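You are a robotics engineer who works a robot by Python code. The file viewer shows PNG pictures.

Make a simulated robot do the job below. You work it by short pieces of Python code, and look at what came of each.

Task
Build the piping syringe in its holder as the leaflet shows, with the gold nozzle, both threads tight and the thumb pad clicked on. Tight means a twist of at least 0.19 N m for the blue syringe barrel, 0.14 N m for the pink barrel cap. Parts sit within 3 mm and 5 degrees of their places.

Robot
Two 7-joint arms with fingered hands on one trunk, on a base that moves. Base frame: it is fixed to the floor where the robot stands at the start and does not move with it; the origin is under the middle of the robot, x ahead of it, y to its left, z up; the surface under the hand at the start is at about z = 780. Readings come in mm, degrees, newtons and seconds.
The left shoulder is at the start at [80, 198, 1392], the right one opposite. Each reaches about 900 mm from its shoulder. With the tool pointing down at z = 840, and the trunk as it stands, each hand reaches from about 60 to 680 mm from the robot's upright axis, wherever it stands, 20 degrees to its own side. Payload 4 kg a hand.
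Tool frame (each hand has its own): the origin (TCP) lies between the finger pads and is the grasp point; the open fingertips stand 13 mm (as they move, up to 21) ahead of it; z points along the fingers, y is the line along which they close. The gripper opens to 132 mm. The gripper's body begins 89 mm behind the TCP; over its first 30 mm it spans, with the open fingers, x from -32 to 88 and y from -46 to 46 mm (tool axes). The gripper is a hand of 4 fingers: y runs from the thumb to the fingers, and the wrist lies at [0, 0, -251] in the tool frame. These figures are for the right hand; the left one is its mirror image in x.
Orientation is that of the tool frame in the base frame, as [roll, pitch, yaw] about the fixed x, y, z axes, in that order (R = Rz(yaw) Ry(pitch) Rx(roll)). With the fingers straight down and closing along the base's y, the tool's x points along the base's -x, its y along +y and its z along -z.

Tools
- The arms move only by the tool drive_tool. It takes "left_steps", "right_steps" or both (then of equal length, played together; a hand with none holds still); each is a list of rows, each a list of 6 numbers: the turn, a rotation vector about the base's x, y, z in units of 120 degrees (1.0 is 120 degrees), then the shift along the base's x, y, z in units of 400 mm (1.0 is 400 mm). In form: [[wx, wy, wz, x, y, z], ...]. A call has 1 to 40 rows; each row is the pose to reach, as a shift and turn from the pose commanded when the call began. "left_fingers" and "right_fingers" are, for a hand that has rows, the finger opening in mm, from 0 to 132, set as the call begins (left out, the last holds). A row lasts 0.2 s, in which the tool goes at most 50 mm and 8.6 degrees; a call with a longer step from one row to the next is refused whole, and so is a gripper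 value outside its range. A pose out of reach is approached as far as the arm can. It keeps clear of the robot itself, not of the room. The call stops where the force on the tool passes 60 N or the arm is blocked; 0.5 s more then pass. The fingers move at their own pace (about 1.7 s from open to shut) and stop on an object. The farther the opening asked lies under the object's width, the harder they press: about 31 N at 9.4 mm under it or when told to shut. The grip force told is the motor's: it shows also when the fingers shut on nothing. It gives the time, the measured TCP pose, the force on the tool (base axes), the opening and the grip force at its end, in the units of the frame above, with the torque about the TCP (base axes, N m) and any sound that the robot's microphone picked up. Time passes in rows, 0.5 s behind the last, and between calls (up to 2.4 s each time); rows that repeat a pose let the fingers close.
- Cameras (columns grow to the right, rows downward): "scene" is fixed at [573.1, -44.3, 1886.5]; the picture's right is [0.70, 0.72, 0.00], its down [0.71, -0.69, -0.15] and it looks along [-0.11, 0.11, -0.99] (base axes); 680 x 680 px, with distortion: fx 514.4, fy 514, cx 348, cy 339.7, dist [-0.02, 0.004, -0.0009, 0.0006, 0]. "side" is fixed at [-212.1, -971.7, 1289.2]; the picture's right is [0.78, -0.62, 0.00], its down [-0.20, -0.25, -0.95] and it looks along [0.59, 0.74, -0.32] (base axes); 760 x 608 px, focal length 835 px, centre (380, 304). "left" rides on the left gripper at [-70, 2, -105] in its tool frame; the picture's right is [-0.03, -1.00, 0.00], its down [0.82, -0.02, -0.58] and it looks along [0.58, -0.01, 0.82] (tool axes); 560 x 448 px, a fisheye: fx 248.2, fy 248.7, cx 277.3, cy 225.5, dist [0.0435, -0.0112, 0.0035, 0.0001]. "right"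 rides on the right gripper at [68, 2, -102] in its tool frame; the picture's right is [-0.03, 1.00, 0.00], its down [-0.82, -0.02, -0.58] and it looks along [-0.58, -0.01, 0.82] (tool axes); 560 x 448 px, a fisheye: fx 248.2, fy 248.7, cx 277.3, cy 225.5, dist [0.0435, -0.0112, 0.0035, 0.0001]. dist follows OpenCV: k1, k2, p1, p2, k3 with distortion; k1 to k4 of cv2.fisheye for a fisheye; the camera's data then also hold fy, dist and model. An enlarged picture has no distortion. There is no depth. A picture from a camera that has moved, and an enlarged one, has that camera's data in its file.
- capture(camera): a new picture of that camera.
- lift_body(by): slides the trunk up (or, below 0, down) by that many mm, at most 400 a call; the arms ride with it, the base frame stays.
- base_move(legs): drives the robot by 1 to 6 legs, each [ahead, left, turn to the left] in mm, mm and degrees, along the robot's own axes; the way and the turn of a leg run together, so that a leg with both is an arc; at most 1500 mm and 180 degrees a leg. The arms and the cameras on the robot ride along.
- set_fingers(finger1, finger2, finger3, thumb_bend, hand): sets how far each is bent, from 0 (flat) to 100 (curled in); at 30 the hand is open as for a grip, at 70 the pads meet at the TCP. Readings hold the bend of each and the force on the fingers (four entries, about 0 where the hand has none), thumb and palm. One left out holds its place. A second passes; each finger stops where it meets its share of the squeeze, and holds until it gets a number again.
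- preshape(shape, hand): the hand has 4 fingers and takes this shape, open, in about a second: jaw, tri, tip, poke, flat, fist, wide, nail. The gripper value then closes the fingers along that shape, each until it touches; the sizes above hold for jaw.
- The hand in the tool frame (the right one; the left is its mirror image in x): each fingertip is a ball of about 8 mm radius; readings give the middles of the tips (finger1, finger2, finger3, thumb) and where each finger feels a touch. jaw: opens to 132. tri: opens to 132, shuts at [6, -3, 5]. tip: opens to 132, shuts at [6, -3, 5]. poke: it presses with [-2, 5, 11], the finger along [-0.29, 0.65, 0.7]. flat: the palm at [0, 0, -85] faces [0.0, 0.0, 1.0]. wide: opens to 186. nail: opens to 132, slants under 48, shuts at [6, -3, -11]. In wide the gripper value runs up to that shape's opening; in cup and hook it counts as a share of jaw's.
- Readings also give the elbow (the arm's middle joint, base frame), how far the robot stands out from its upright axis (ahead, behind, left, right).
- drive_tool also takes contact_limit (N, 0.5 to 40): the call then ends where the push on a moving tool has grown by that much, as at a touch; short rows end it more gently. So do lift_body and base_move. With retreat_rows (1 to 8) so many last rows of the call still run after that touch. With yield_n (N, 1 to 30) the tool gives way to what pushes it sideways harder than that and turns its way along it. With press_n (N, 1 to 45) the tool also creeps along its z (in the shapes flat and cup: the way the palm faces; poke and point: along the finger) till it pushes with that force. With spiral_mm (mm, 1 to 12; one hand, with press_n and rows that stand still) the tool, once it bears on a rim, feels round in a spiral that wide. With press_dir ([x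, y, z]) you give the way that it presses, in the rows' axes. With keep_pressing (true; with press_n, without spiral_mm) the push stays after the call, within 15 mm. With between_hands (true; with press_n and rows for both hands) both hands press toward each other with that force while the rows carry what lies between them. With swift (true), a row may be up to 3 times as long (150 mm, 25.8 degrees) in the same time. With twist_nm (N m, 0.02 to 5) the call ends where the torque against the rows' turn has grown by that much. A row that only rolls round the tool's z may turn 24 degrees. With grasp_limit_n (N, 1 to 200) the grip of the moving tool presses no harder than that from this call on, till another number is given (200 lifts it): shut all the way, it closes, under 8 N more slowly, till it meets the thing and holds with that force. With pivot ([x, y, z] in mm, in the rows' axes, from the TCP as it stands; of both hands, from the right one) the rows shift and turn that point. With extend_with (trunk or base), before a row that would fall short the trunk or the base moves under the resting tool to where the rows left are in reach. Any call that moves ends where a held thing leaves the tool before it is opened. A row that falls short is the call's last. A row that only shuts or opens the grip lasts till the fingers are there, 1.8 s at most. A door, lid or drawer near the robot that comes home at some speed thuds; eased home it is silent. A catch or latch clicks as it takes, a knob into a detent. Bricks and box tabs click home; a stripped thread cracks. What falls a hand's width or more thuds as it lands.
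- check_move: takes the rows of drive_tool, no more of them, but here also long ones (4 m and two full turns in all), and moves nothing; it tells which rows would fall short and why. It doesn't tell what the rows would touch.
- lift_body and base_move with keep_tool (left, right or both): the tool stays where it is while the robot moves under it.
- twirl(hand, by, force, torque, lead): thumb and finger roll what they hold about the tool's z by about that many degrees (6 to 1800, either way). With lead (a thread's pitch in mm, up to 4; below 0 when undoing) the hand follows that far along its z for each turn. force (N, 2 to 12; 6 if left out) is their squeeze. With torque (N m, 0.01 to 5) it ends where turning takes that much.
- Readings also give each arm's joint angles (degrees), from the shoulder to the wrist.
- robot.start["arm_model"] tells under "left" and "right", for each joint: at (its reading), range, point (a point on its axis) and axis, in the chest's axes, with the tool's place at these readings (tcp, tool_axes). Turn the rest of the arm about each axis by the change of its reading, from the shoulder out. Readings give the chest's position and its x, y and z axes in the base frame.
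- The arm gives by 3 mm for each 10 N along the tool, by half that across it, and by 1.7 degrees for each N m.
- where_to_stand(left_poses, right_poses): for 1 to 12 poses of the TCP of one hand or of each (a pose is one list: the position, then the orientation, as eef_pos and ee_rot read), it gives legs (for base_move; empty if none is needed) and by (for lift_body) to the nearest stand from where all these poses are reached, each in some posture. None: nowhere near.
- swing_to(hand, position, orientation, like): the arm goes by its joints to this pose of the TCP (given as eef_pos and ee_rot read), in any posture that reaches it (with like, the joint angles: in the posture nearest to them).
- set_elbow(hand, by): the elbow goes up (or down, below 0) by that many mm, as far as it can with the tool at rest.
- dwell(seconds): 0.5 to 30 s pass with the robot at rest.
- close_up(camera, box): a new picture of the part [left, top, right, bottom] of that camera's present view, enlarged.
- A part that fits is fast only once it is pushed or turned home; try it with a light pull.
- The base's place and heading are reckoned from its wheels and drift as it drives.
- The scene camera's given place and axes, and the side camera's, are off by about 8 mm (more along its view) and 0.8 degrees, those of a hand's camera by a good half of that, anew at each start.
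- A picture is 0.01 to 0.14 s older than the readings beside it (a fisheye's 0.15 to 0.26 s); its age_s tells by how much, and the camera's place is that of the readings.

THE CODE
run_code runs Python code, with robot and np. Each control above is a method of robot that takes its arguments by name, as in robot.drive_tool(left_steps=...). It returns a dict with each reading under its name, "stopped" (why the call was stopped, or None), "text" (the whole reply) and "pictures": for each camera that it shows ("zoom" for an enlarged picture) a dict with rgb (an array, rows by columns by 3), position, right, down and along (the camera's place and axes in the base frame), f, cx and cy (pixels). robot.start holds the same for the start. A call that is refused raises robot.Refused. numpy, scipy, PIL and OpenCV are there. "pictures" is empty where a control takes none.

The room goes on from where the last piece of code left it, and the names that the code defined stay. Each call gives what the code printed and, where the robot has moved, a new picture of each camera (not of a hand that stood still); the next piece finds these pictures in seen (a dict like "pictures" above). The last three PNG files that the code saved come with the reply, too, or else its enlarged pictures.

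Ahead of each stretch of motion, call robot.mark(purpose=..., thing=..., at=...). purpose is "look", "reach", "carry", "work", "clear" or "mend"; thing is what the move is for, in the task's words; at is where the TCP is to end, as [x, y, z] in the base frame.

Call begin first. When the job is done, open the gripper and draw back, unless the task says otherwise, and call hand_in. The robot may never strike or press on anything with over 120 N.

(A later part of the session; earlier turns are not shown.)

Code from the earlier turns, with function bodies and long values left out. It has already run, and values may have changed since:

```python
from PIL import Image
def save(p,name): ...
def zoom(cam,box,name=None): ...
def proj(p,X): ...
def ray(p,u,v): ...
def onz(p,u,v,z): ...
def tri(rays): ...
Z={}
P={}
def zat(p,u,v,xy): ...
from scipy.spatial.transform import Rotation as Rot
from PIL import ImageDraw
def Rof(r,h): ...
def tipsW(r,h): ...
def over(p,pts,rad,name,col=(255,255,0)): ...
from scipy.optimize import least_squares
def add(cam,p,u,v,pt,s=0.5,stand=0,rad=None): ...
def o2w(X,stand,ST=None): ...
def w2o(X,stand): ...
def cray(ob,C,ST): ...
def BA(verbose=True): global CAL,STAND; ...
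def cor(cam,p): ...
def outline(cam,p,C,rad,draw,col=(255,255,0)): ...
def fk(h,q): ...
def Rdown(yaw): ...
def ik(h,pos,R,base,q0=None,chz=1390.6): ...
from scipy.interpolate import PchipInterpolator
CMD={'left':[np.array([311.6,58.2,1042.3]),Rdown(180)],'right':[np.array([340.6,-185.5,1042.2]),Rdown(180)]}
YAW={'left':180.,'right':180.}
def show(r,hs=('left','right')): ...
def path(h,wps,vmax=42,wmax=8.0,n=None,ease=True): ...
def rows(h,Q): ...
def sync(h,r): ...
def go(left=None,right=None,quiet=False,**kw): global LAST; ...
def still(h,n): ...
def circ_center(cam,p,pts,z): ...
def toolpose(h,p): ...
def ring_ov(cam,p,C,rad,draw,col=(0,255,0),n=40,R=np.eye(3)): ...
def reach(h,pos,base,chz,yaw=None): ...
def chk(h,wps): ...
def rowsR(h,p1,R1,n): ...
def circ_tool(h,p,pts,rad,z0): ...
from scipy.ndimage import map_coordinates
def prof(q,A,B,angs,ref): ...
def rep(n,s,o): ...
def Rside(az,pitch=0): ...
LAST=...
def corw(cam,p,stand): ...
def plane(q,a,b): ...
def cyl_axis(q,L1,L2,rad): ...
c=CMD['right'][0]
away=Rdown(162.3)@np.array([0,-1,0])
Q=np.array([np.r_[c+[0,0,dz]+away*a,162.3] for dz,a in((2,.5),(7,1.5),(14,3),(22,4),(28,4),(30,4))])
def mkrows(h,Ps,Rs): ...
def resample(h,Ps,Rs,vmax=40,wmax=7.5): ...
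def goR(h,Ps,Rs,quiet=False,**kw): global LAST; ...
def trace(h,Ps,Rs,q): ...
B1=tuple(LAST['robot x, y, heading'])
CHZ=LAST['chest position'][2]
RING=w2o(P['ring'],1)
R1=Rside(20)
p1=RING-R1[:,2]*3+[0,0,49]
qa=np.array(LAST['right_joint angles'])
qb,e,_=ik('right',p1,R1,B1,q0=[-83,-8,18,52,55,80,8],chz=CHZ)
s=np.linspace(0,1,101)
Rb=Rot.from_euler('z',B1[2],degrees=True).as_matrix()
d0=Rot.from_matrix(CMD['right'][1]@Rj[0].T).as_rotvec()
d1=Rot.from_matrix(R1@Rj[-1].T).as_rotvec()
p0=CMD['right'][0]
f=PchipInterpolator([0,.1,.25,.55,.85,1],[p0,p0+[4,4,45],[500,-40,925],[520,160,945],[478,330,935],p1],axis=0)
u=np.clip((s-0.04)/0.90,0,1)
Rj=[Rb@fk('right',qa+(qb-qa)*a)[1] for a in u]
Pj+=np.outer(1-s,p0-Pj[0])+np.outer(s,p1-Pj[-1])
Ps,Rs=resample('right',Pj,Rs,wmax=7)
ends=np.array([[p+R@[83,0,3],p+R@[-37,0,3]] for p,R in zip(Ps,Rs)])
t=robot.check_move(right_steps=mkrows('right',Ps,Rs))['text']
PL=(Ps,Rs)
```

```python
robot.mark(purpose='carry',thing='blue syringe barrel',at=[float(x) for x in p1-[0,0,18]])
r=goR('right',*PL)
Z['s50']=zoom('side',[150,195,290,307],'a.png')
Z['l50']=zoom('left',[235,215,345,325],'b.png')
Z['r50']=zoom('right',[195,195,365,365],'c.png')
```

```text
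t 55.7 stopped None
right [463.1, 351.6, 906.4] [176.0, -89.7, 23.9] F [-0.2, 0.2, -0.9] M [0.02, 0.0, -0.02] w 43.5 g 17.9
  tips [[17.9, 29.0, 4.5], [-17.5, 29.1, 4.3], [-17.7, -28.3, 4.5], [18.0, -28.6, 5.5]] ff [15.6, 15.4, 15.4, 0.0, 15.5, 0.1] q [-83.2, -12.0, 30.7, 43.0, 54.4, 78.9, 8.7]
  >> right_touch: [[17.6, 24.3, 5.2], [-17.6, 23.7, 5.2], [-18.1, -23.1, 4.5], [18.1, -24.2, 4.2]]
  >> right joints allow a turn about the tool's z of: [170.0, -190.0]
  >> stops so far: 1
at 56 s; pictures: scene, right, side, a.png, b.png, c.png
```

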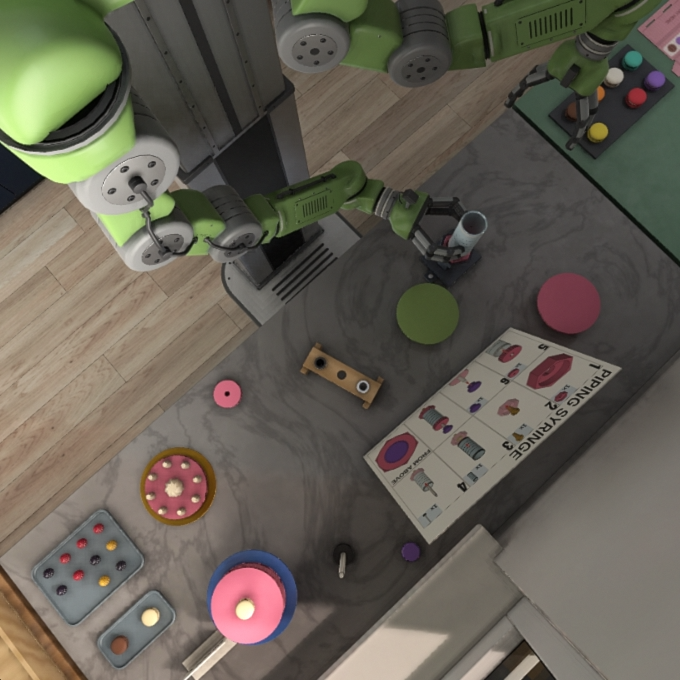

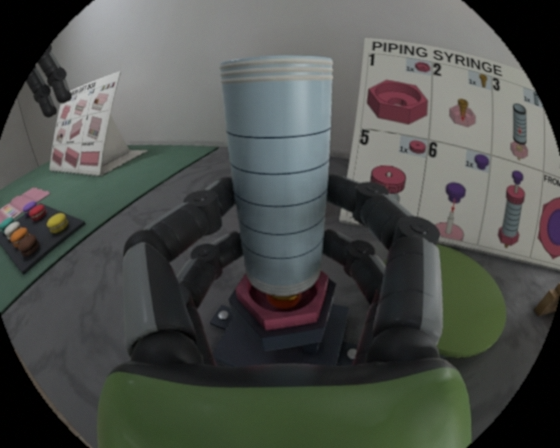

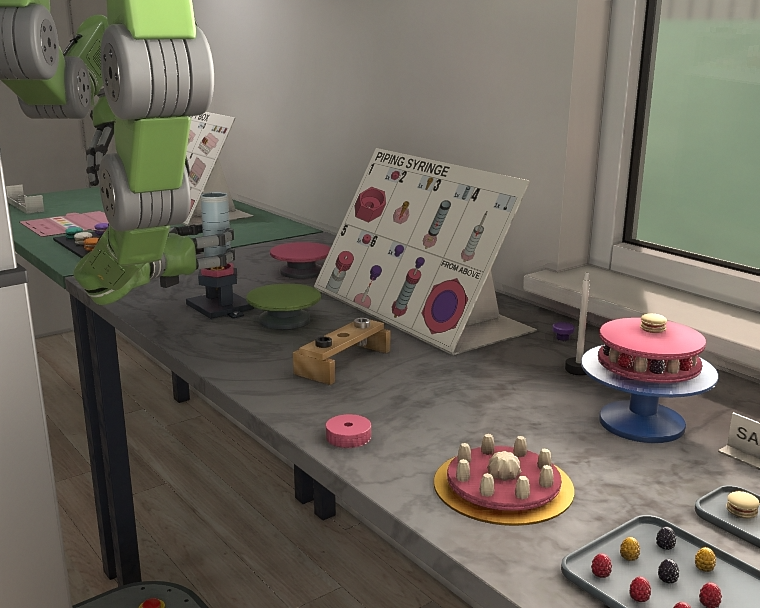

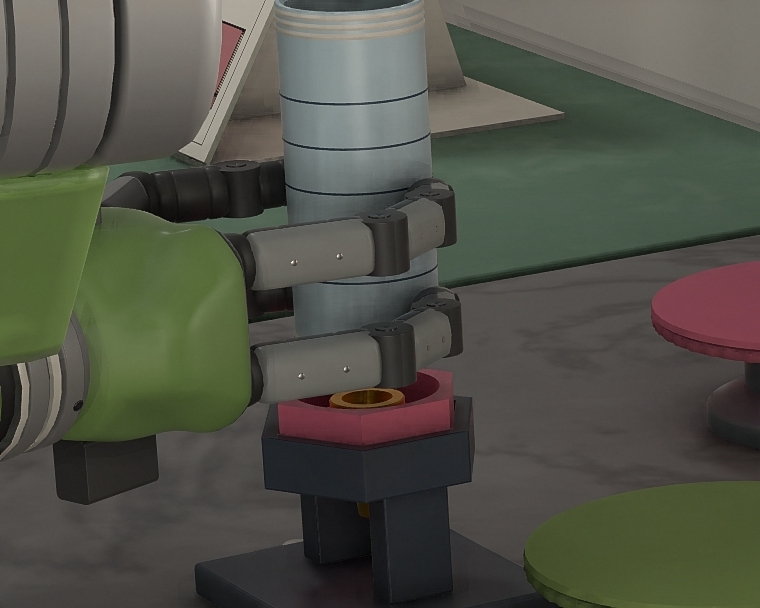

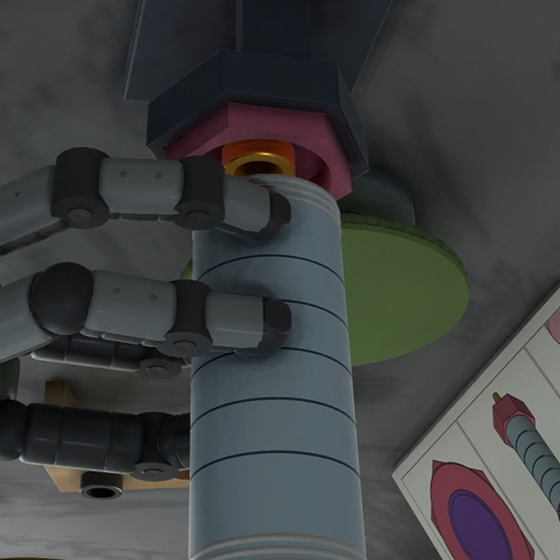

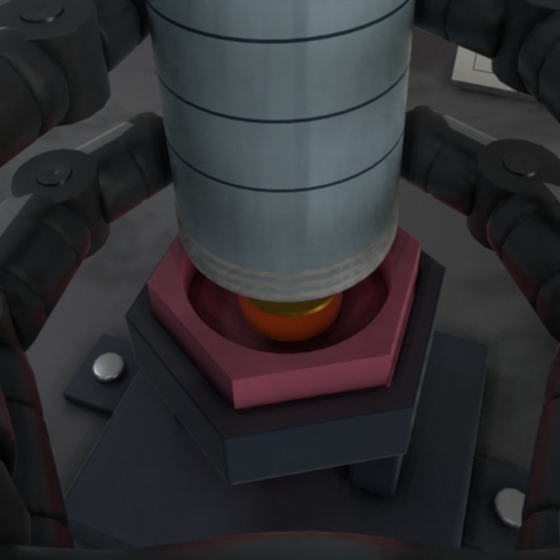

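```python
from scipy.ndimage import gaussian_filter
def snap(img,uv,n,w=6):
    """move each point along n to the strongest colour edge"""
    g=gaussian_filter(img.astype(float),(0.8,0.8,0));k=np.arange(-w,w+.01,.25);out=[];ok=[]
    for (u,v),m in zip(uv,n):
        U=u+k*m[0];V=v+k*m[1]
        if U.min()<1 or V.min()<1 or U.max()>img.shape[1]-2 or V.max()>img.shape[0]-2: out.append((u,v));ok.append(0);continue
        pr=np.stack([map_coordinates(g[...,c],[V,U],order=1) for c in range(3)],1)
        gr=np.linalg.norm(pr[4:]-pr[:-4],axis=1);i=np.argmax(gr);out.append((u+k[i+2]*m[0],v+k[i+2]*m[1]));ok.append(gr[i])
    return np.array(out),np.array(ok)
def snapline(p,a,b,n=20,w=5):
    a=np.array(a,float);b=np.array(b,float);uv=a+np.outer(np.linspace(0,1,n),b-a);t=(b-a)/np.linalg.norm(b-a);m=np.array([t[1],-t[0]])
    o,g=snap(p['rgb'],uv,[m]*n,w);off=(o-uv)@m;x=np.linspace(0,1,n)
    s=least_squares(lambda c:c[0]*(1-x)+c[1]*x-off,[np.median(off)]*2,loss='cauchy',f_scale=.4).x
    return [tuple(a+s[0]*m),tuple(b+s[1]*m)]
def midplane(q,L1,L2):
    o,n1=plane(q,*L1);_,n2=plane(q,*L2)
    if n1@n2<0:n2=-n2
    n=n1+n2;return o,n/np.linalg.norm(n)
def axis2(planes,zs):
    A=np.array([n[:2] for o,n in planes]);out=[]
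    for z in zs:
        b=np.array([n@o-n[2]*z for o,n in planes]);out.append(np.r_[np.linalg.lstsq(A,b,rcond=None)[0],z])
    return np.array(out)
def fitcirc(q,C,rad,angs,w=6,free='xy',draw=None):
    C=np.array(C,float);a=np.radians(angs);e=np.c_[np.cos(a),np.sin(a),0*a]
    for it in range(2):
        uv=proj(q,C+rad*e);tt=proj(q,C+rad*np.c_[np.cos(a+.01),np.sin(a+.01),0*a])-uv;tt/=np.linalg.norm(tt,axis=1)[:,None];n=np.c_[tt[:,1],-tt[:,0]]
        o,g=snap(q['rgb'],uv,n,w if it==0 else max(2,w/2));m=g>0
        def f(x):
            return (((proj(q,C+[x[0],x[1],0]+(rad+(x[2] if 'r' in free else 0))*e)-o)*n).sum(1))[m]
        s=least_squares(f,np.zeros(3),loss='cauchy',f_scale=.7);C=C+[s.x[0],s.x[1],0]
        if 'r' in free: rad+=s.x[2]
    if draw:
        im=Image.fromarray(np.clip(q['rgb']*1.5,0,255).astype(np.uint8));d=ImageDraw.Draw(im)
        for u,v in proj(q,C+rad*e): d.ellipse([u-1,v-1,u+1,v+1],fill=(0,255,0))
        im.save(draw)
    return C,round(rad,2),round(float(np.median(np.abs(s.fun))),2)
ring=P['ring']
allang=np.arange(0,360,6)
print('scene',fitcirc(cor('scene',Z['t20']),ring,24.7,allang,free='xyr'))
print('side',fitcirc(cor('side',Z['hold_s']),ring,24.7,allang,free='xyr',w=4))
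print('left40',fitcirc(corw('left',Z['l40'],1),ring,24.7,allang,free='xyr'))
print('left50',fitcirc(corw('left',Z['l50'],1),ring,24.7,np.arange(-10,150,5),draw='a.png'))
print('right50',fitcirc(corw('right',Z['r50'],1),ring,24.7,np.arange(100,300,5),w=10,draw='b.png'))
qs=cor('side',Z['s50']);ql=corw('left',Z['l50'],1);qr=corw('right',Z['r50'],1)
pls=midplane(qs,snapline(qs,(279,50),(285,150)),snapline(qs,(425,50),(431,165)))
pls=midplane(qs,[snapline(qs,(279,50),(285,150))[0],snapline(qs,(292,270),(295,325))[1]],[snapline(qs,(425,50),(431,165))[0],snapline(qs,(436,252),(438,280),n=10)[1]])
pll=midplane(ql,[snapline(ql,(193,235),(192,275),n=10)[0],snapline(ql,(190,470),(189,530))[1]],snapline(ql,(342,240),(360,520)))
Z['r51']=zoom('right',[175,70,385,280]);qr2=corw('right',Z['r51'],1)
im=Image.fromarray(Z['r51']['rgb']);im.save('c.png')
plr=midplane(qr,snapline(qr,(150,10),(173,185)),snapline(qr,(413,10),(402,190)))
print(axis2([pls,pll],[870,990]));print(axis2([pls,pll,plr],[870,990]));print(axis2([pll,plr],[870,990]))
```

```text
scene (array([463.61026974, 352.02397734, 858.17970077]), np.float64(24.38), 0.14)
side (array([463.31071927, 350.87946325, 858.17970077]), np.float64(24.3), 0.27)
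left40 (array([463.86338521, 351.66389454, 858.17970077]), np.float64(24.62), 0.17)
left50 (array([462.14808721, 348.8531325 , 858.17970077]), 24.7, 0.27)
right50 (array([462.26237225, 351.55348132, 858.17970077]), 24.7, 3.05)
[[464.37432429 348.98807224 870.        ]
 [465.51084437 349.14869196 990.        ]]
[[464.34357788 348.51798509 870.        ]
 [465.52120856 349.30715194 990.        ]]
[[464.49212696 348.4429426  870.        ]
 [465.47113469 349.33244774 990.        ]]
at 56 s; pictures: a.png, b.png, c.png
```

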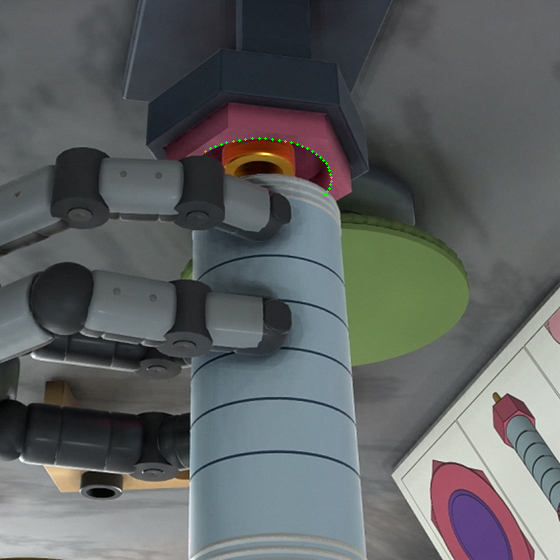

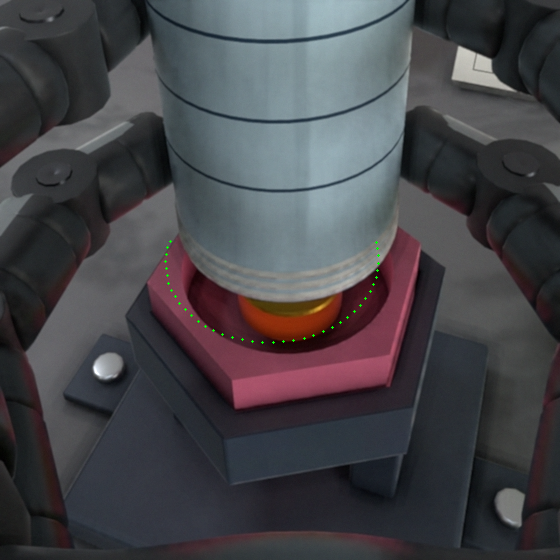

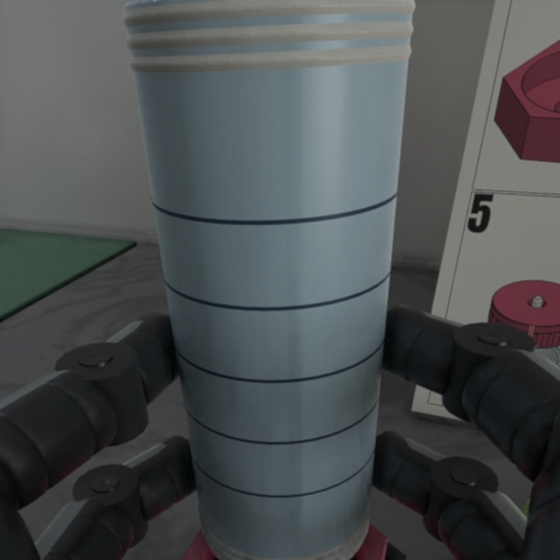

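```python
def circw(q,pts,z):
    X=np.array([onz(q,u,v,z) for u,v in pts])[:,:2]
    s=np.linalg.lstsq(np.c_[2*X,np.ones(len(X))],(X**2).sum(1),rcond=None)[0];return np.r_[s[:2],z],np.sqrt(s[2]+s[0]**2+s[1]**2)
c0,r0=circw(qr,[(187,290),(388,292),(288,352),(215,333),(360,333)],858.2);print(c0,r0)
cr=fitcirc(qr,c0,24.4,np.arange(120,285,5),w=4,free='xyr',draw='a.png');print(cr)
cs_=fitcirc(qs,[463.3,350.9,858.2],24.4,np.r_[np.arange(150,400,6)],w=3,draw='b.png');print(cs_)
cl=fitcirc(ql,[462.1,348.9,858.2],24.4,np.arange(-10,150,5));print(cl)
def reloff(items,z):
    A=[];b=[]
    for (o,n),C in items:
        h=np.linalg.norm(n[:2]);A.append(n[:2]/h);b.append((n@o-n@np.r_[C[:2],z])/h)
    s=np.linalg.lstsq(np.array(A),np.array(b),rcond=None)[0];return s,np.array(A)@s-b,np.array(b)
for z in(858,870,990): print(z,reloff([(pls,cs_[0]),(pll,cl[0]),(plr,cr[0])],z))
```

```text
[459.68411227 346.89963705 858.2       ] 23.481870186617027
(array([460.12068923, 347.21391583, 858.2       ]), np.float64(23.87), 0.16)
(array([463.29731966, 351.41970754, 858.2       ]), 24.4, 0.38)
(array([462.3210637 , 349.20619577, 858.2       ]), 24.4, 0.2)
858 (array([2.02967916, 0.16145995]), array([ 0.24998283, -0.17160839, -0.16046091]), array([-1.97921176, -1.84638057, -0.37533126]))
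870 (array([2.14744185, 0.24037578]), array([ 0.27517539, -0.1889026 , -0.17663171]), array([-2.07281796, -1.960861  , -0.32481318]))
990 (array([3.32506869, 1.02953416]), array([ 0.52710101, -0.36184468, -0.33833968]), array([-3.00888002, -3.10566524,  0.18036764]))
at 56 s; pictures: a.png, b.png
```

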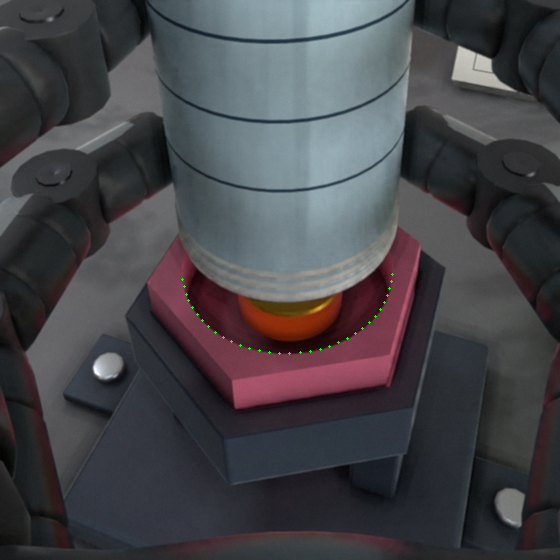

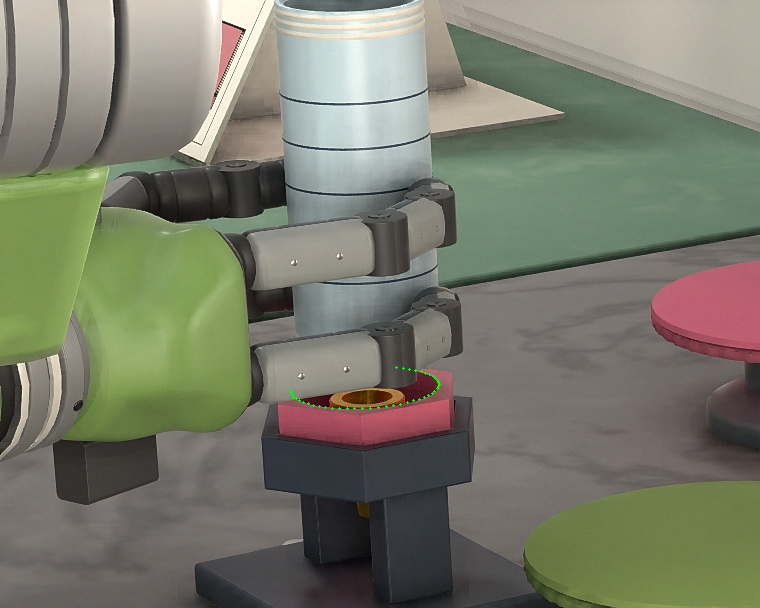

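```python
Rn=Rot.from_rotvec(np.radians([0.38,-0.56,0])).as_matrix()@CMD['right'][1]
c=CMD['right'][0]+[-2.5,-0.5,0]
r=goR('right',[c+[0.8,0.2,-2],c+[0,0,-5],c+[0,0,-8]],[Rn]*3)
c=CMD['right'][0]
r=goR('right',[c+[0,0,-dz] for dz in np.arange(1.5,15.1,1.5)],[Rn]*10,contact_limit=3)
Z['s52']=zoom('side',[150,205,290,317],'a.png')
Z['l52']=zoom('left',[235,205,345,315],'b.png')
Z['r52']=zoom('right',[195,195,365,365],'c.png')
```

```text
t 56.7 stopped None
right [459.8, 351.7, 899.8] [-37.5, -89.4, -122.7] F [-0.1, 0.1, -0.7] M [-0.02, -0.01, -0.02] w 43.5 g 18.1
  tips [[17.9, 29.0, 4.5], [-17.5, 29.1, 4.3], [-17.7, -28.3, 4.5], [18.0, -28.6, 5.5]] ff [15.6, 15.4, 15.3, 0.0, 15.5, 0.1] q [-83.8, -9.7, 28.4, 41.0, 52.8, 80.6, 10.6]
  >> right_touch: [[17.8, 24.4, 5.1], [-18.2, 23.8, 4.3], [-18.3, -23.2, 3.3], [17.9, -23.4, 3.8]]
  >> right joints allow a turn about the tool's z of: [160.0, -190.0]
  >> stops so far: 1
t 58.3 stopped stopped in row 5 (right hand): the force on the tool changed by as much as was asked; the commanded pose now lies on the row's line, as far along as the tool got
right [457.5, 351.3, 894.8] [-35.0, -89.5, -125.3] F [0.3, -0.2, -0.2] M [-0.01, 0.01, -0.01] w 43.5 g 17.5
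  tips [[17.9, 29.0, 4.5], [-17.5, 29.1, 4.3], [-17.7, -28.3, 4.5], [18.0, -28.6, 5.5]] ff [15.8, 15.2, 15.1, 0.1, 15.3, 0.1] q [-84.0, -8.8, 27.5, 40.1, 52.4, 81.1, 11.3]
  >> right_touch: [[18.2, 24.1, 4.4], [-18.3, 24.5, 5.3], [-17.8, -23.4, 3.8], [18.3, -23.1, 4.0]]
  >> right joints allow a turn about the tool's z of: [160.0, -190.0]
  >> stops so far: 1
  >> stopped in row 5 (right hand): the force on the tool changed by as much as was asked; the commanded pose now lies on the row's line, as far along as the tool got
at 58 s; pictures: scene, right, side, a.png, b.png, c.png
```

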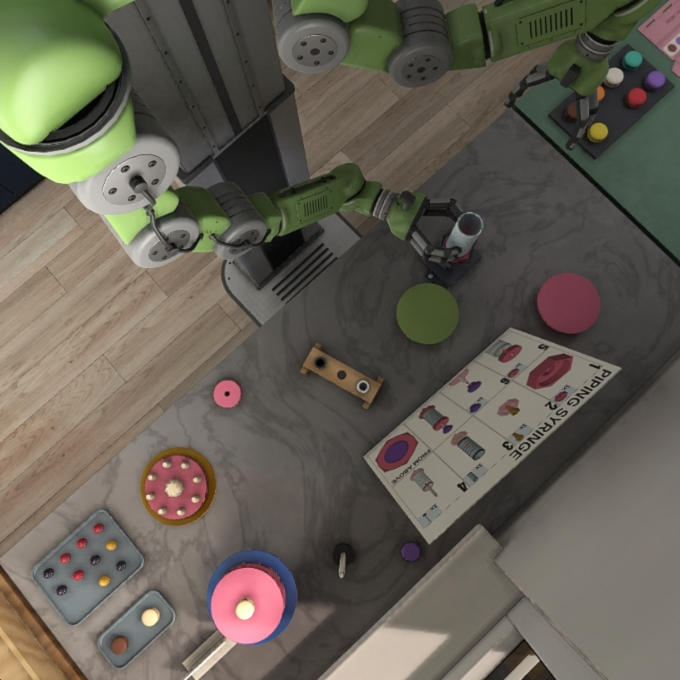

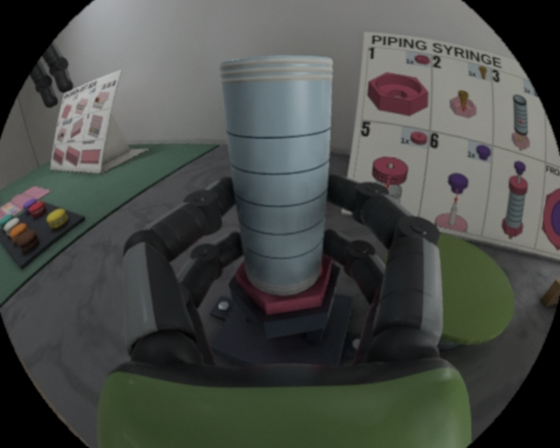

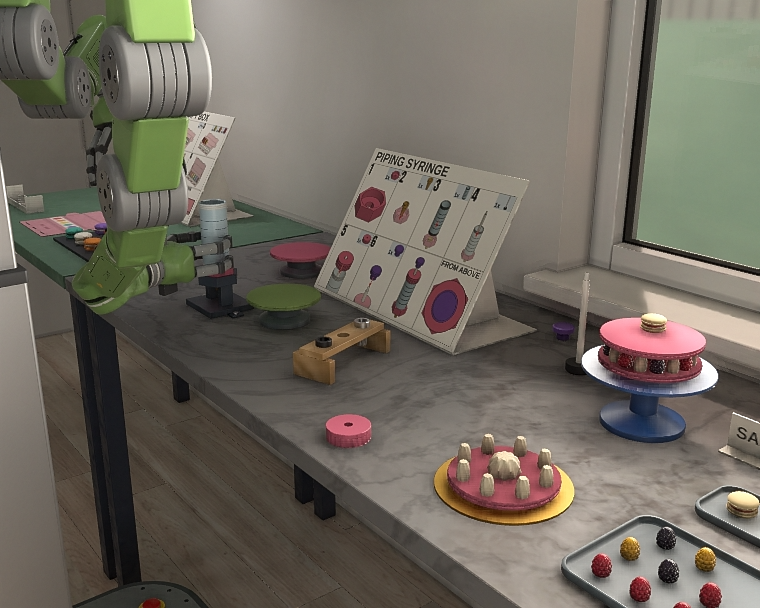

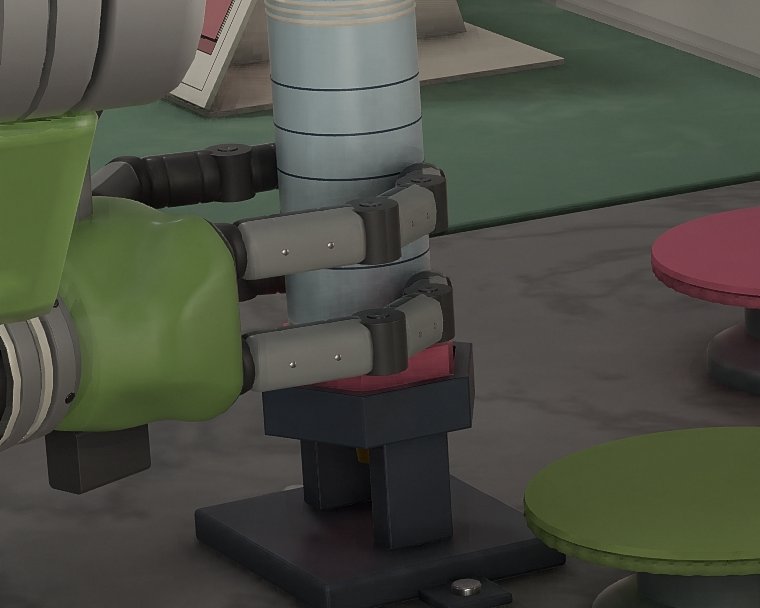

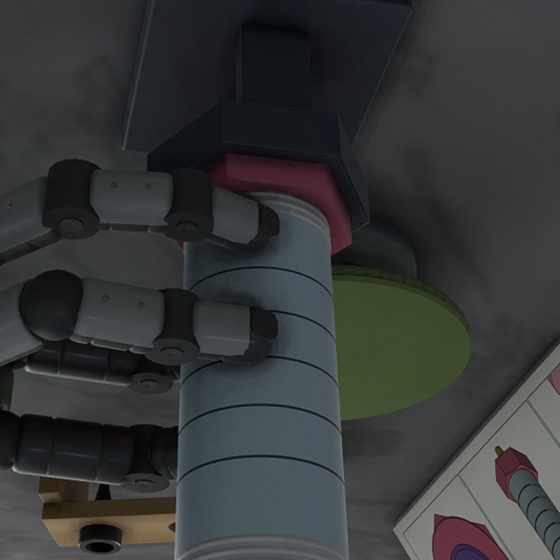

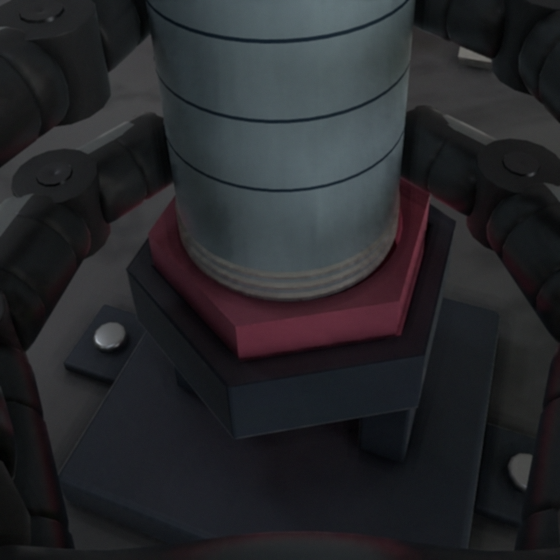

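```python
qs=cor('side',Z['s52']);ql=corw('left',Z['l52'],1);qr=corw('right',Z['r52'],1)
pls=midplane(qs,[snapline(qs,(270,35),(275,135))[0],snapline(qs,(285,280),(288,312),n=10)[1]],[snapline(qs,(416,35),(423,150))[0],snapline(qs,(428,238),(430,265),n=10)[1]])
pll=midplane(ql,[snapline(ql,(185,250),(184,280),n=10)[0],snapline(ql,(177,480),(175,535))[1]],snapline(ql,(332,260),(346,530)))
# the holder's screw as the reference within the left picture
def shift_by(q0,uv0,q1,uv1,z): return onz(q1,*uv1,z)-onz(q0,*uv0,z)
ql0=corw('left',Z['l50'],1);qr0=corw('right',Z['r50'],1)
dl=shift_by(ql0,(228,104),ql,(226,155),850);dr=shift_by(qr0,(231,377),qr,(238,326),858.2);print(dl,dr)
plr=midplane(qr,snapline(qr,(150,10),(173,185)),snapline(qr,(413,10),(402,170)))
for z in(858,990): print(z,reloff([(pls,cs_[0]),(pll,cl[0]+dl),(plr,cr[0]+dr)],z))
print(toolpose('right',Z['r50'])[0],toolpose('right',Z['r52'])[0])
```

```text
[-0.45245812 -1.37981942  0.        ] [-1.52199754 -1.08428256  0.        ]
858 (array([-0.54804063,  1.60622599]), array([-0.01790263,  0.01233146,  0.01125372]), array([1.2372987 , 0.20946098, 1.68555145]))
990 (array([-0.52537926,  1.45298218]), array([ 0.11583286, -0.07978653, -0.07281336]), array([1.01360008, 0.30946631, 1.61786079]))
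[462.05887137 350.84065125 906.31087645] [456.83851959 350.43142782 894.62706084]
at 58 s; pictures: none, as the robot has not moved
```

```python
Rn=CMD['right'][1];c=CMD['right'][0]+[0.55,-1.6,0.3]
r=goR('right',[c,c],[Rn]*2,quiet=True);print(r['right_eef_pos'],r['right_force'])
r=goR('right',[c]*6,[Rn]*6,press_n=4,press_dir=[0,0,-1])
Z['s53']=zoom('side',[150,205,290,317],'a.png')
Z['l53']=zoom('left',[235,205,345,315],'b.png')
Z['r53']=zoom('right',[195,195,365,365],'c.png')
```

```text
[459.1, 350.1, 895.2] [0.8, -0.3, -0.5]
t 60.2 stopped None
right [459.2, 350.7, 889.2] [-39.9, -89.3, -120.2] F [0.5, -2.1, 3.8] M [0.0, 0.02, 0.0] w 43.2 g 18.4
  tips [[17.9, 29.0, 4.5], [-17.8, 29.0, 5.0], [-17.7, -28.3, 4.5], [18.0, -28.6, 5.5]] ff [16.3, 15.5, 14.4, 0.0, 14.7, 0.0] q [-83.9, -7.5, 26.0, 38.8, 51.6, 81.5, 12.7]
  >> left_mean force: [-0.07, 0.1, 0.17]
  >> right_mean force: [0.56, -0.25, 0.21]
  >> right_touch: [[18.2, 24.4, 5.5], [-17.5, 24.2, 4.9], [-17.4, -22.9, 4.0], [18.0, -22.7, 4.1]]
  >> right joints allow a turn about the tool's z of: [160.0, -190.0]
  >> stops so far: 1
at 60 s; pictures: scene, right, side, a.png, b.png, c.png
```

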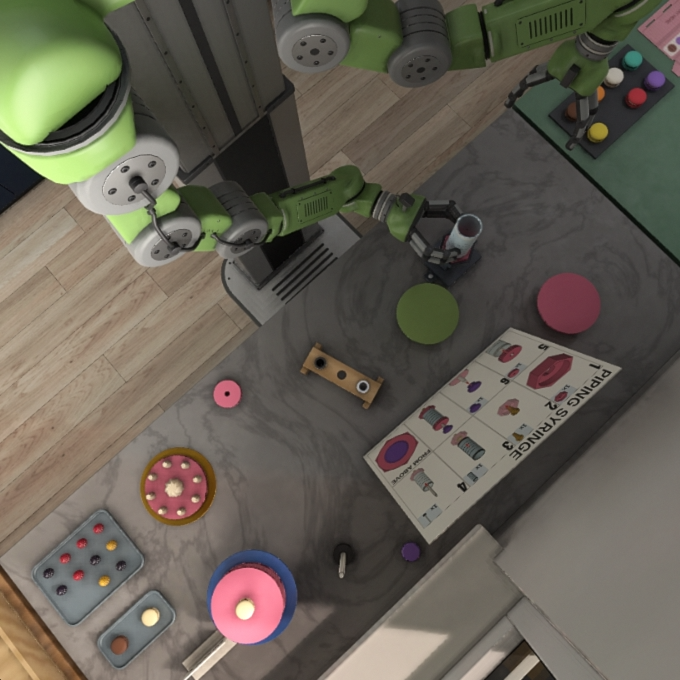

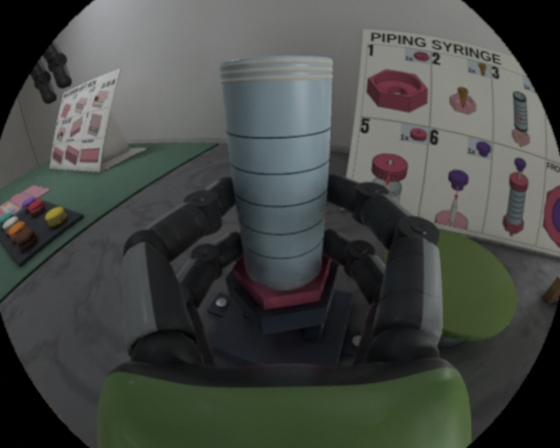

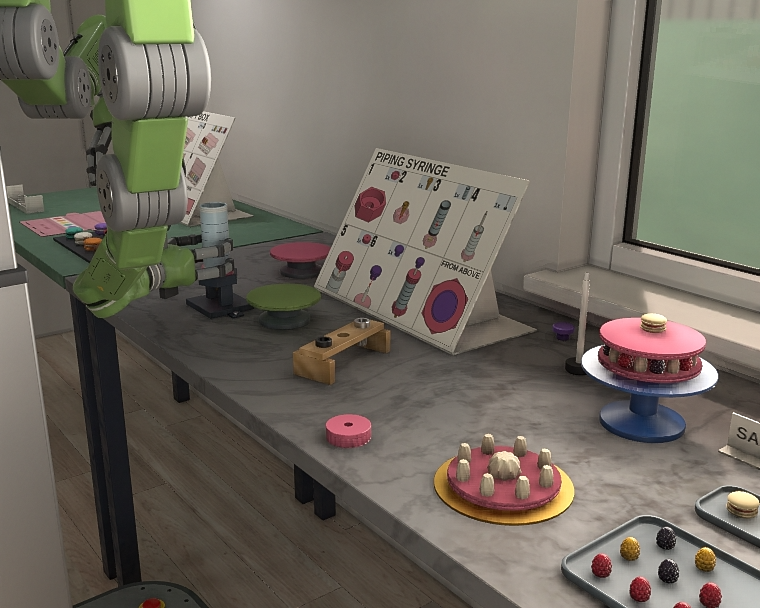

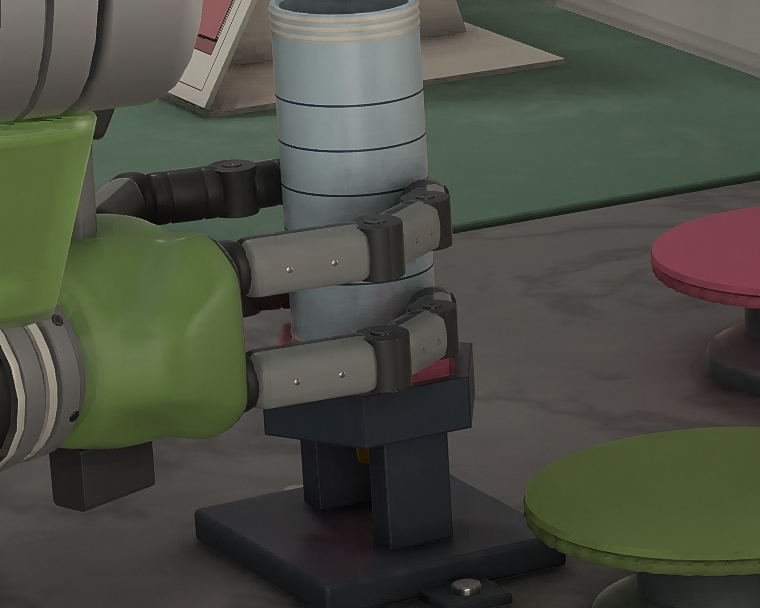

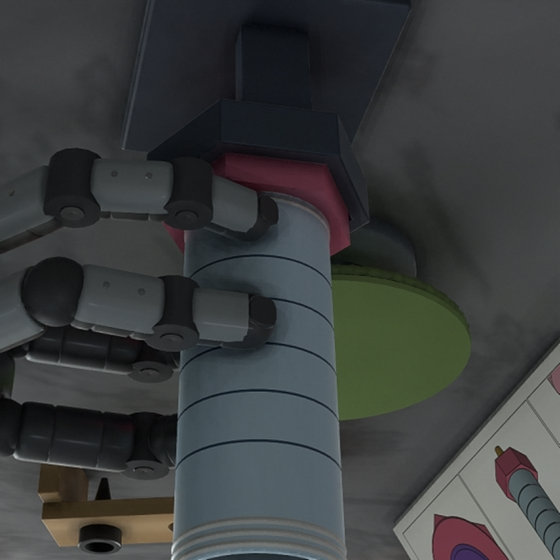

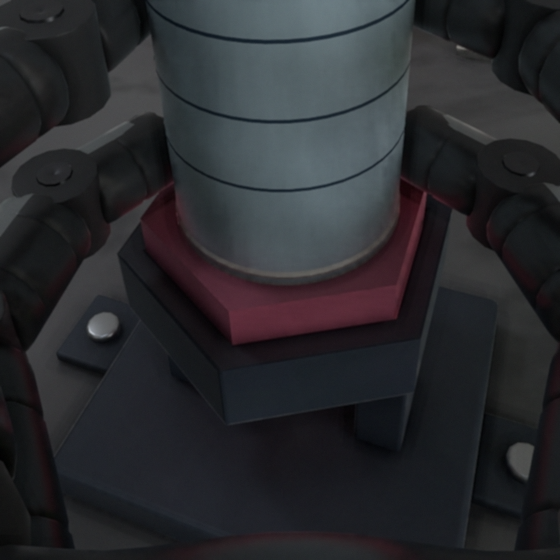

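```python
Rm=Rof(LAST,'right');tm=np.array(LAST['right_eef_pos'])
Xb,axb_=cyl_axis(cor('right',Z['r53']),snapline(Z['r53'],(150,10),(173,185)),snapline(Z['r53'],(413,10),(402,170)),24.0)
t,R=toolpose('right',Z['r53']);Xt=R.T@(Xb-t);at=R.T@axb_;print(Xt-at*Xt[0]/at[0],at,t,tm)
AX=(t+tm)/2+Rm@np.array([0,0.4,4.0]);print('axis',AX,'ring',RING)
AX=np.array([463.8,352.0])
CMD['right']=[(t+tm)/2,Rm]
s=np.linspace(0,1,101)
th=PchipInterpolator([0,.12,.2,.85,1],[0,0,3,90,90])(s)
ps=PchipInterpolator([0,.5,1],[0,0,58])(s)
zz=PchipInterpolator([0,.12,.3,.6,1],[CMD['right'][0][2],CMD['right'][0][2]+6,915,940,937])(s)
Rs=[Rot.from_euler('z',a,degrees=True).as_matrix()@Rside(20)@Rot.from_euler('y',-b,degrees=True).as_matrix() for a,b in zip(ps,th)]
print(Rs[-1].round(2))
d0=Rot.from_matrix(Rm@Rs[0].T).as_rotvec();Rs=[Rot.from_rotvec(d0*max(0,1-3*a)).as_matrix()@R for a,R in zip(s,Rs)]
off=CMD['right'][0][:2]-AX
Pp=np.c_[AX+np.outer(np.cos(np.radians(th)),off),zz]
Ps,Rs=resample('right',Pp,Rs,vmax=15,wmax=7.8)
Ps=np.r_[[CMD['right'][0]]*2,Ps];Rs=np.r_[[Rm]*2,Rs]
trace('right',Ps[::2],Rs[::2],np.array(LAST['right_joint angles']))
t=robot.check_move(right_steps=mkrows('right',Ps,Rs))['text'];print(len(Ps),t[:300])
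PL=(Ps,Rs)
```

```text
[0.         1.54806254 3.38284924] [ 0.9999831  -0.00564796  0.00137742] [457.99039212 349.40608488 888.6276737 ] [459.2 350.7 889.2]
axis [462.49239482 351.03826401 888.94819204] ring [465.38311217 353.36176114 858.17970077]
[[ 0.21  0.98  0.  ]
 [ 0.98 -0.21  0.  ]
 [ 0.    0.   -1.  ]]
[459. 350. 889.] z [0.94 0.34 0.01] q [-84.  -7.  26.  39.  52.  82.  13.] 0.0 wrist [222. 265. 887.] elb [ 198.   29. 1083.]
[459. 350. 896.] z [0.94 0.34 0.  ] q [-84.  -9.  28.  41.  53.  81.  11.] 0.0 wrist [222. 264. 895.] elb [ 197.   23. 1083.]
[459. 350. 916.] z [ 0.91  0.33 -0.24] q [-83. -24.  44.  53.  77.  71.  -8.] 0.0 wrist [229. 267. 976.] elb [ 194.  -13. 1099.]
[459. 350. 926.] z [ 0.82  0.3  -0.48] q [-79. -31.  56.  58. 100.  70. -29.] 0.0 wrist [ 252.  275. 1047.] elb [ 195.  -19. 1117.]
[460. 351. 935.] z [ 0.68  0.25 -0.69] q [-73. -32.  66.  58. 118.  77. -50.] 0.0 wrist [ 289.  288. 1108.] elb [ 201.   -5. 1135.]
[461. 351. 939.] z [ 0.49  0.19 -0.85] q [-66. -28.  72.  53. 131.  89. -69.] 0.0 wrist [ 338.  302. 1153.] elb [ 216.   20. 1153.]
[462. 351. 940.] z [ 0.28  0.14 -0.95] q [-60. -20.  75.  44. 139. 100. -87.] 0.0 wrist [ 393.  316. 1179.] elb [ 240.   50. 1171.]
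[463. 352. 940.] z [ 0.09  0.07 -0.99] q [ -56.   -9.   74.   32.  142.  110. -105.] 0.0 wrist [ 440.  335. 1190.] elb [ 269.   79. 1191.]
[464. 352. 939.] z [ 0.  0. -1.] q [ -55.   -1.   72.   23.  142.  115. -122.] 0.0 wrist [ 463.  351. 1191.] elb [ 287.  100. 1207.]
[464. 352. 938.] z [ 0.  0. -1.] q [ -55.   -1.   73.   21.  143.  114. -136.] 0.0 wrist [ 464.  352. 1190.] elb [ 288.  101. 1211.]
[464. 352. 937.] z [ 0.  0. -1.] q [ -55.   -1.   74.   19.  143.  112. -148.] 0.0 wrist [ 464.  352. 1189.] elb [ 288.  101. 1214.]
22 every row is in reach
right fingertips at the last pose, as now bent (base frame): [[496.0, 363.0, 931.0], [488.0, 328.0, 931.0], [432.0, 339.0, 932.0], [440.0, 375.0, 931.0]]
at 60 s; pictures: scene, side
```

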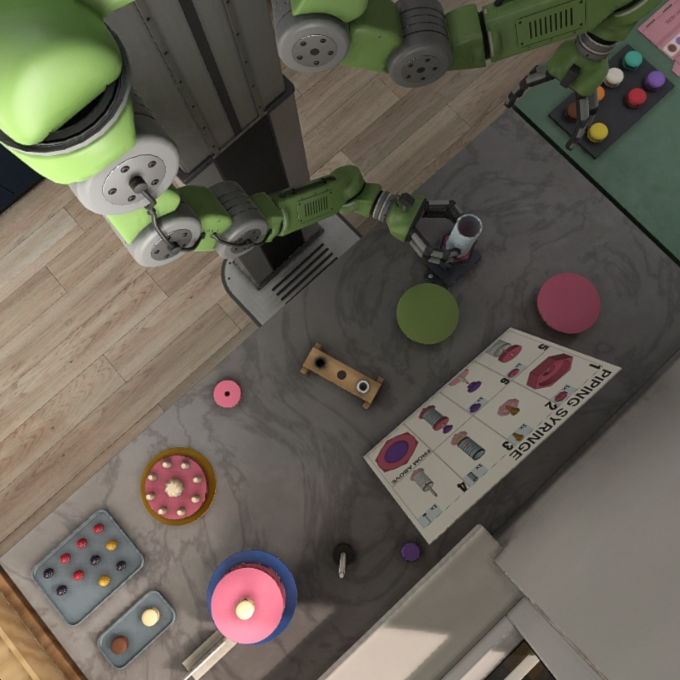

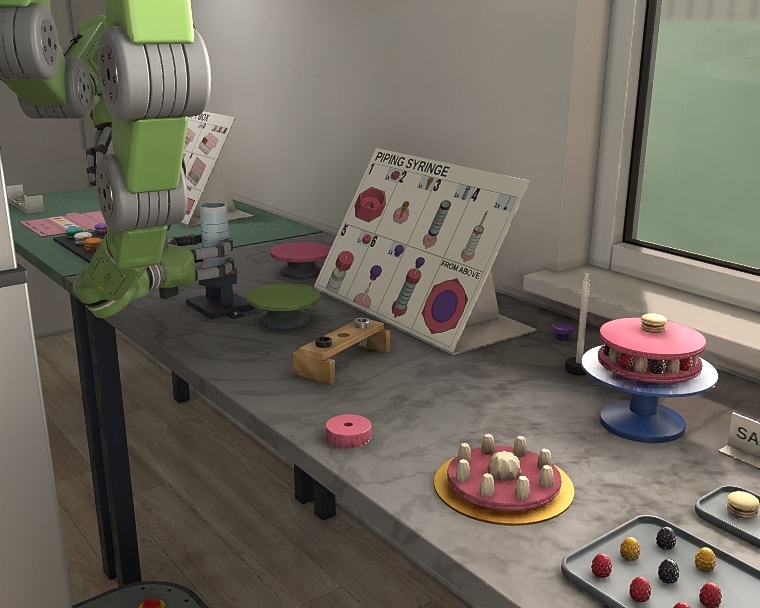

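```python
robot.mark(purpose='reach',thing='blue syringe barrel',at=[463.8,352,937])
Ps,Rs=PL
r=goR('right',Ps[:2],Rs[:2],right_fingers=74)
Z['s54']=zoom('side',[150,190,290,302],'a.png')
Z['t54']=zoom('scene',[410,185,520,295],'b.png')
```

```text
t 62.6 stopped None
right [459.0, 351.0, 889.6] [-37.9, -89.5, -122.0] F [0.7, -0.1, 1.7] M [-0.01, 0.0, -0.01] w 72.4 g 0.1
  tips [[18.0, 44.2, 5.5], [-17.9, 45.1, 4.7], [-17.9, -43.7, 5.9], [18.0, -44.6, 5.3]] ff [0.0, 0.1, 0.0, 0.0, 0.1, 0.0] q [-83.9, -7.8, 26.3, 39.1, 51.8, 81.3, 12.5]
  >> left_mean force: [0.18, 0.06, 0.19]
  >> right_mean force: [0.13, -0.4, -0.06]
  >> right joints allow a turn about the tool's z of: [160.0, -190.0]
  >> stops so far: 1
at 63 s; pictures: scene, right, side, a.png, b.png
```

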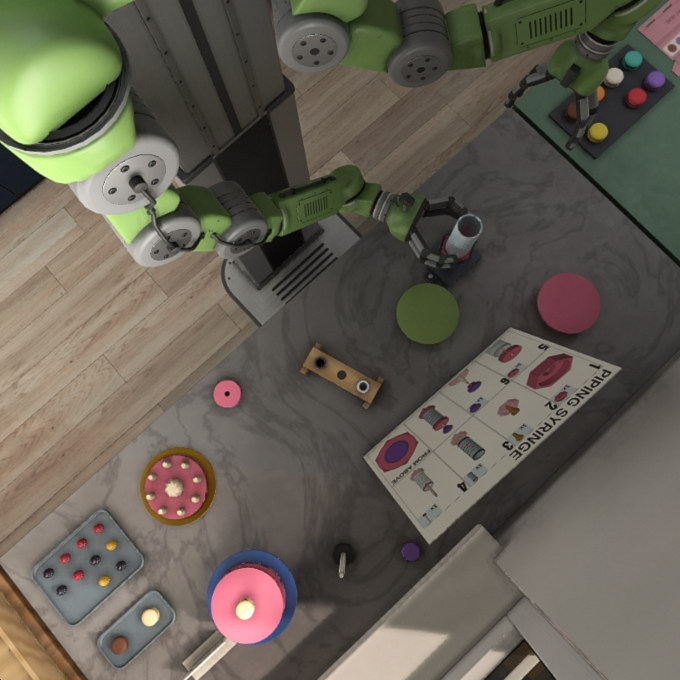

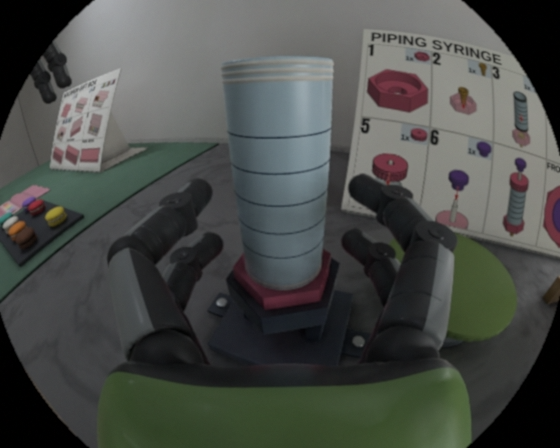

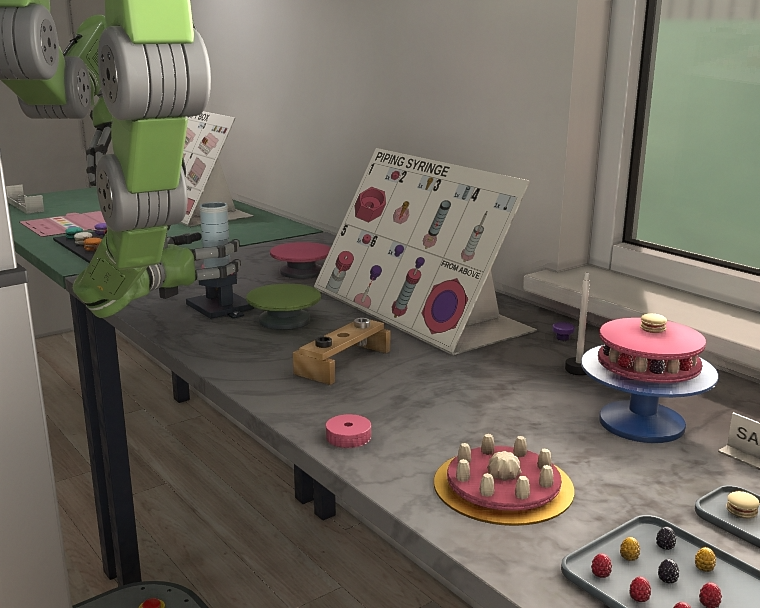

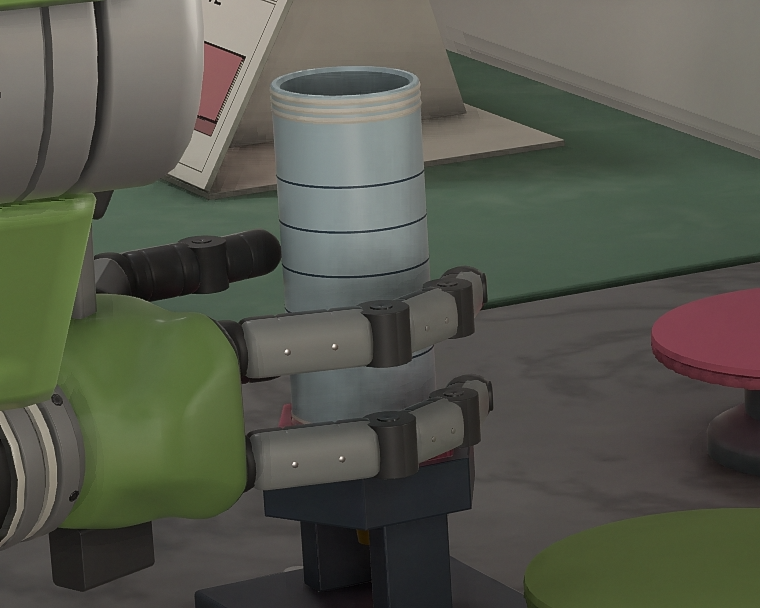

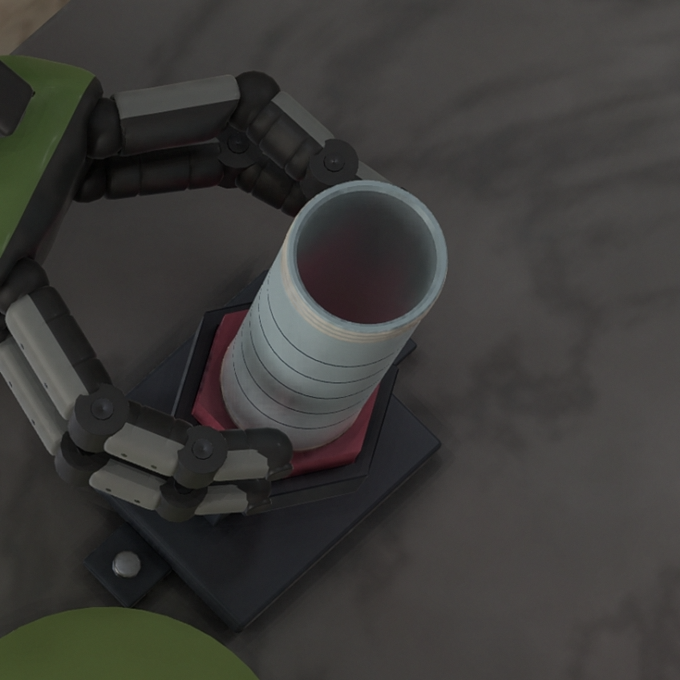

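```python
r=goR('right',Ps[2:],Rs[2:])
YAW['right']=438.
Z['r55']=zoom('right',[170,90,390,310],'a.png')
Z['s55']=zoom('side',[150,190,290,302],'b.png')
Z['l55']=zoom('left',[225,225,355,355],'c.png')
```

```text
t 67.1 stopped None
right [465.2, 351.0, 936.7] [-180.0, -0.1, 78.5] F [0.4, 0.9, -0.2] M [-0.03, 0.0, 0.02] w 72.4 g 0.0
  tips [[18.0, 44.2, 5.5], [-17.9, 45.1, 4.7], [-18.3, -44.9, 5.4], [18.0, -44.6, 5.3]] ff [0.1, 0.1, 0.1, 0.0, 0.0, 0.0] q [-54.7, -1.2, 75.1, 17.7, 143.7, 111.5, -150.0]
  >> right joints allow a turn about the tool's z of: [340.0, -20.0]
  >> stops so far: 1
at 67 s; pictures: scene, right, side, a.png, b.png, c.png
```

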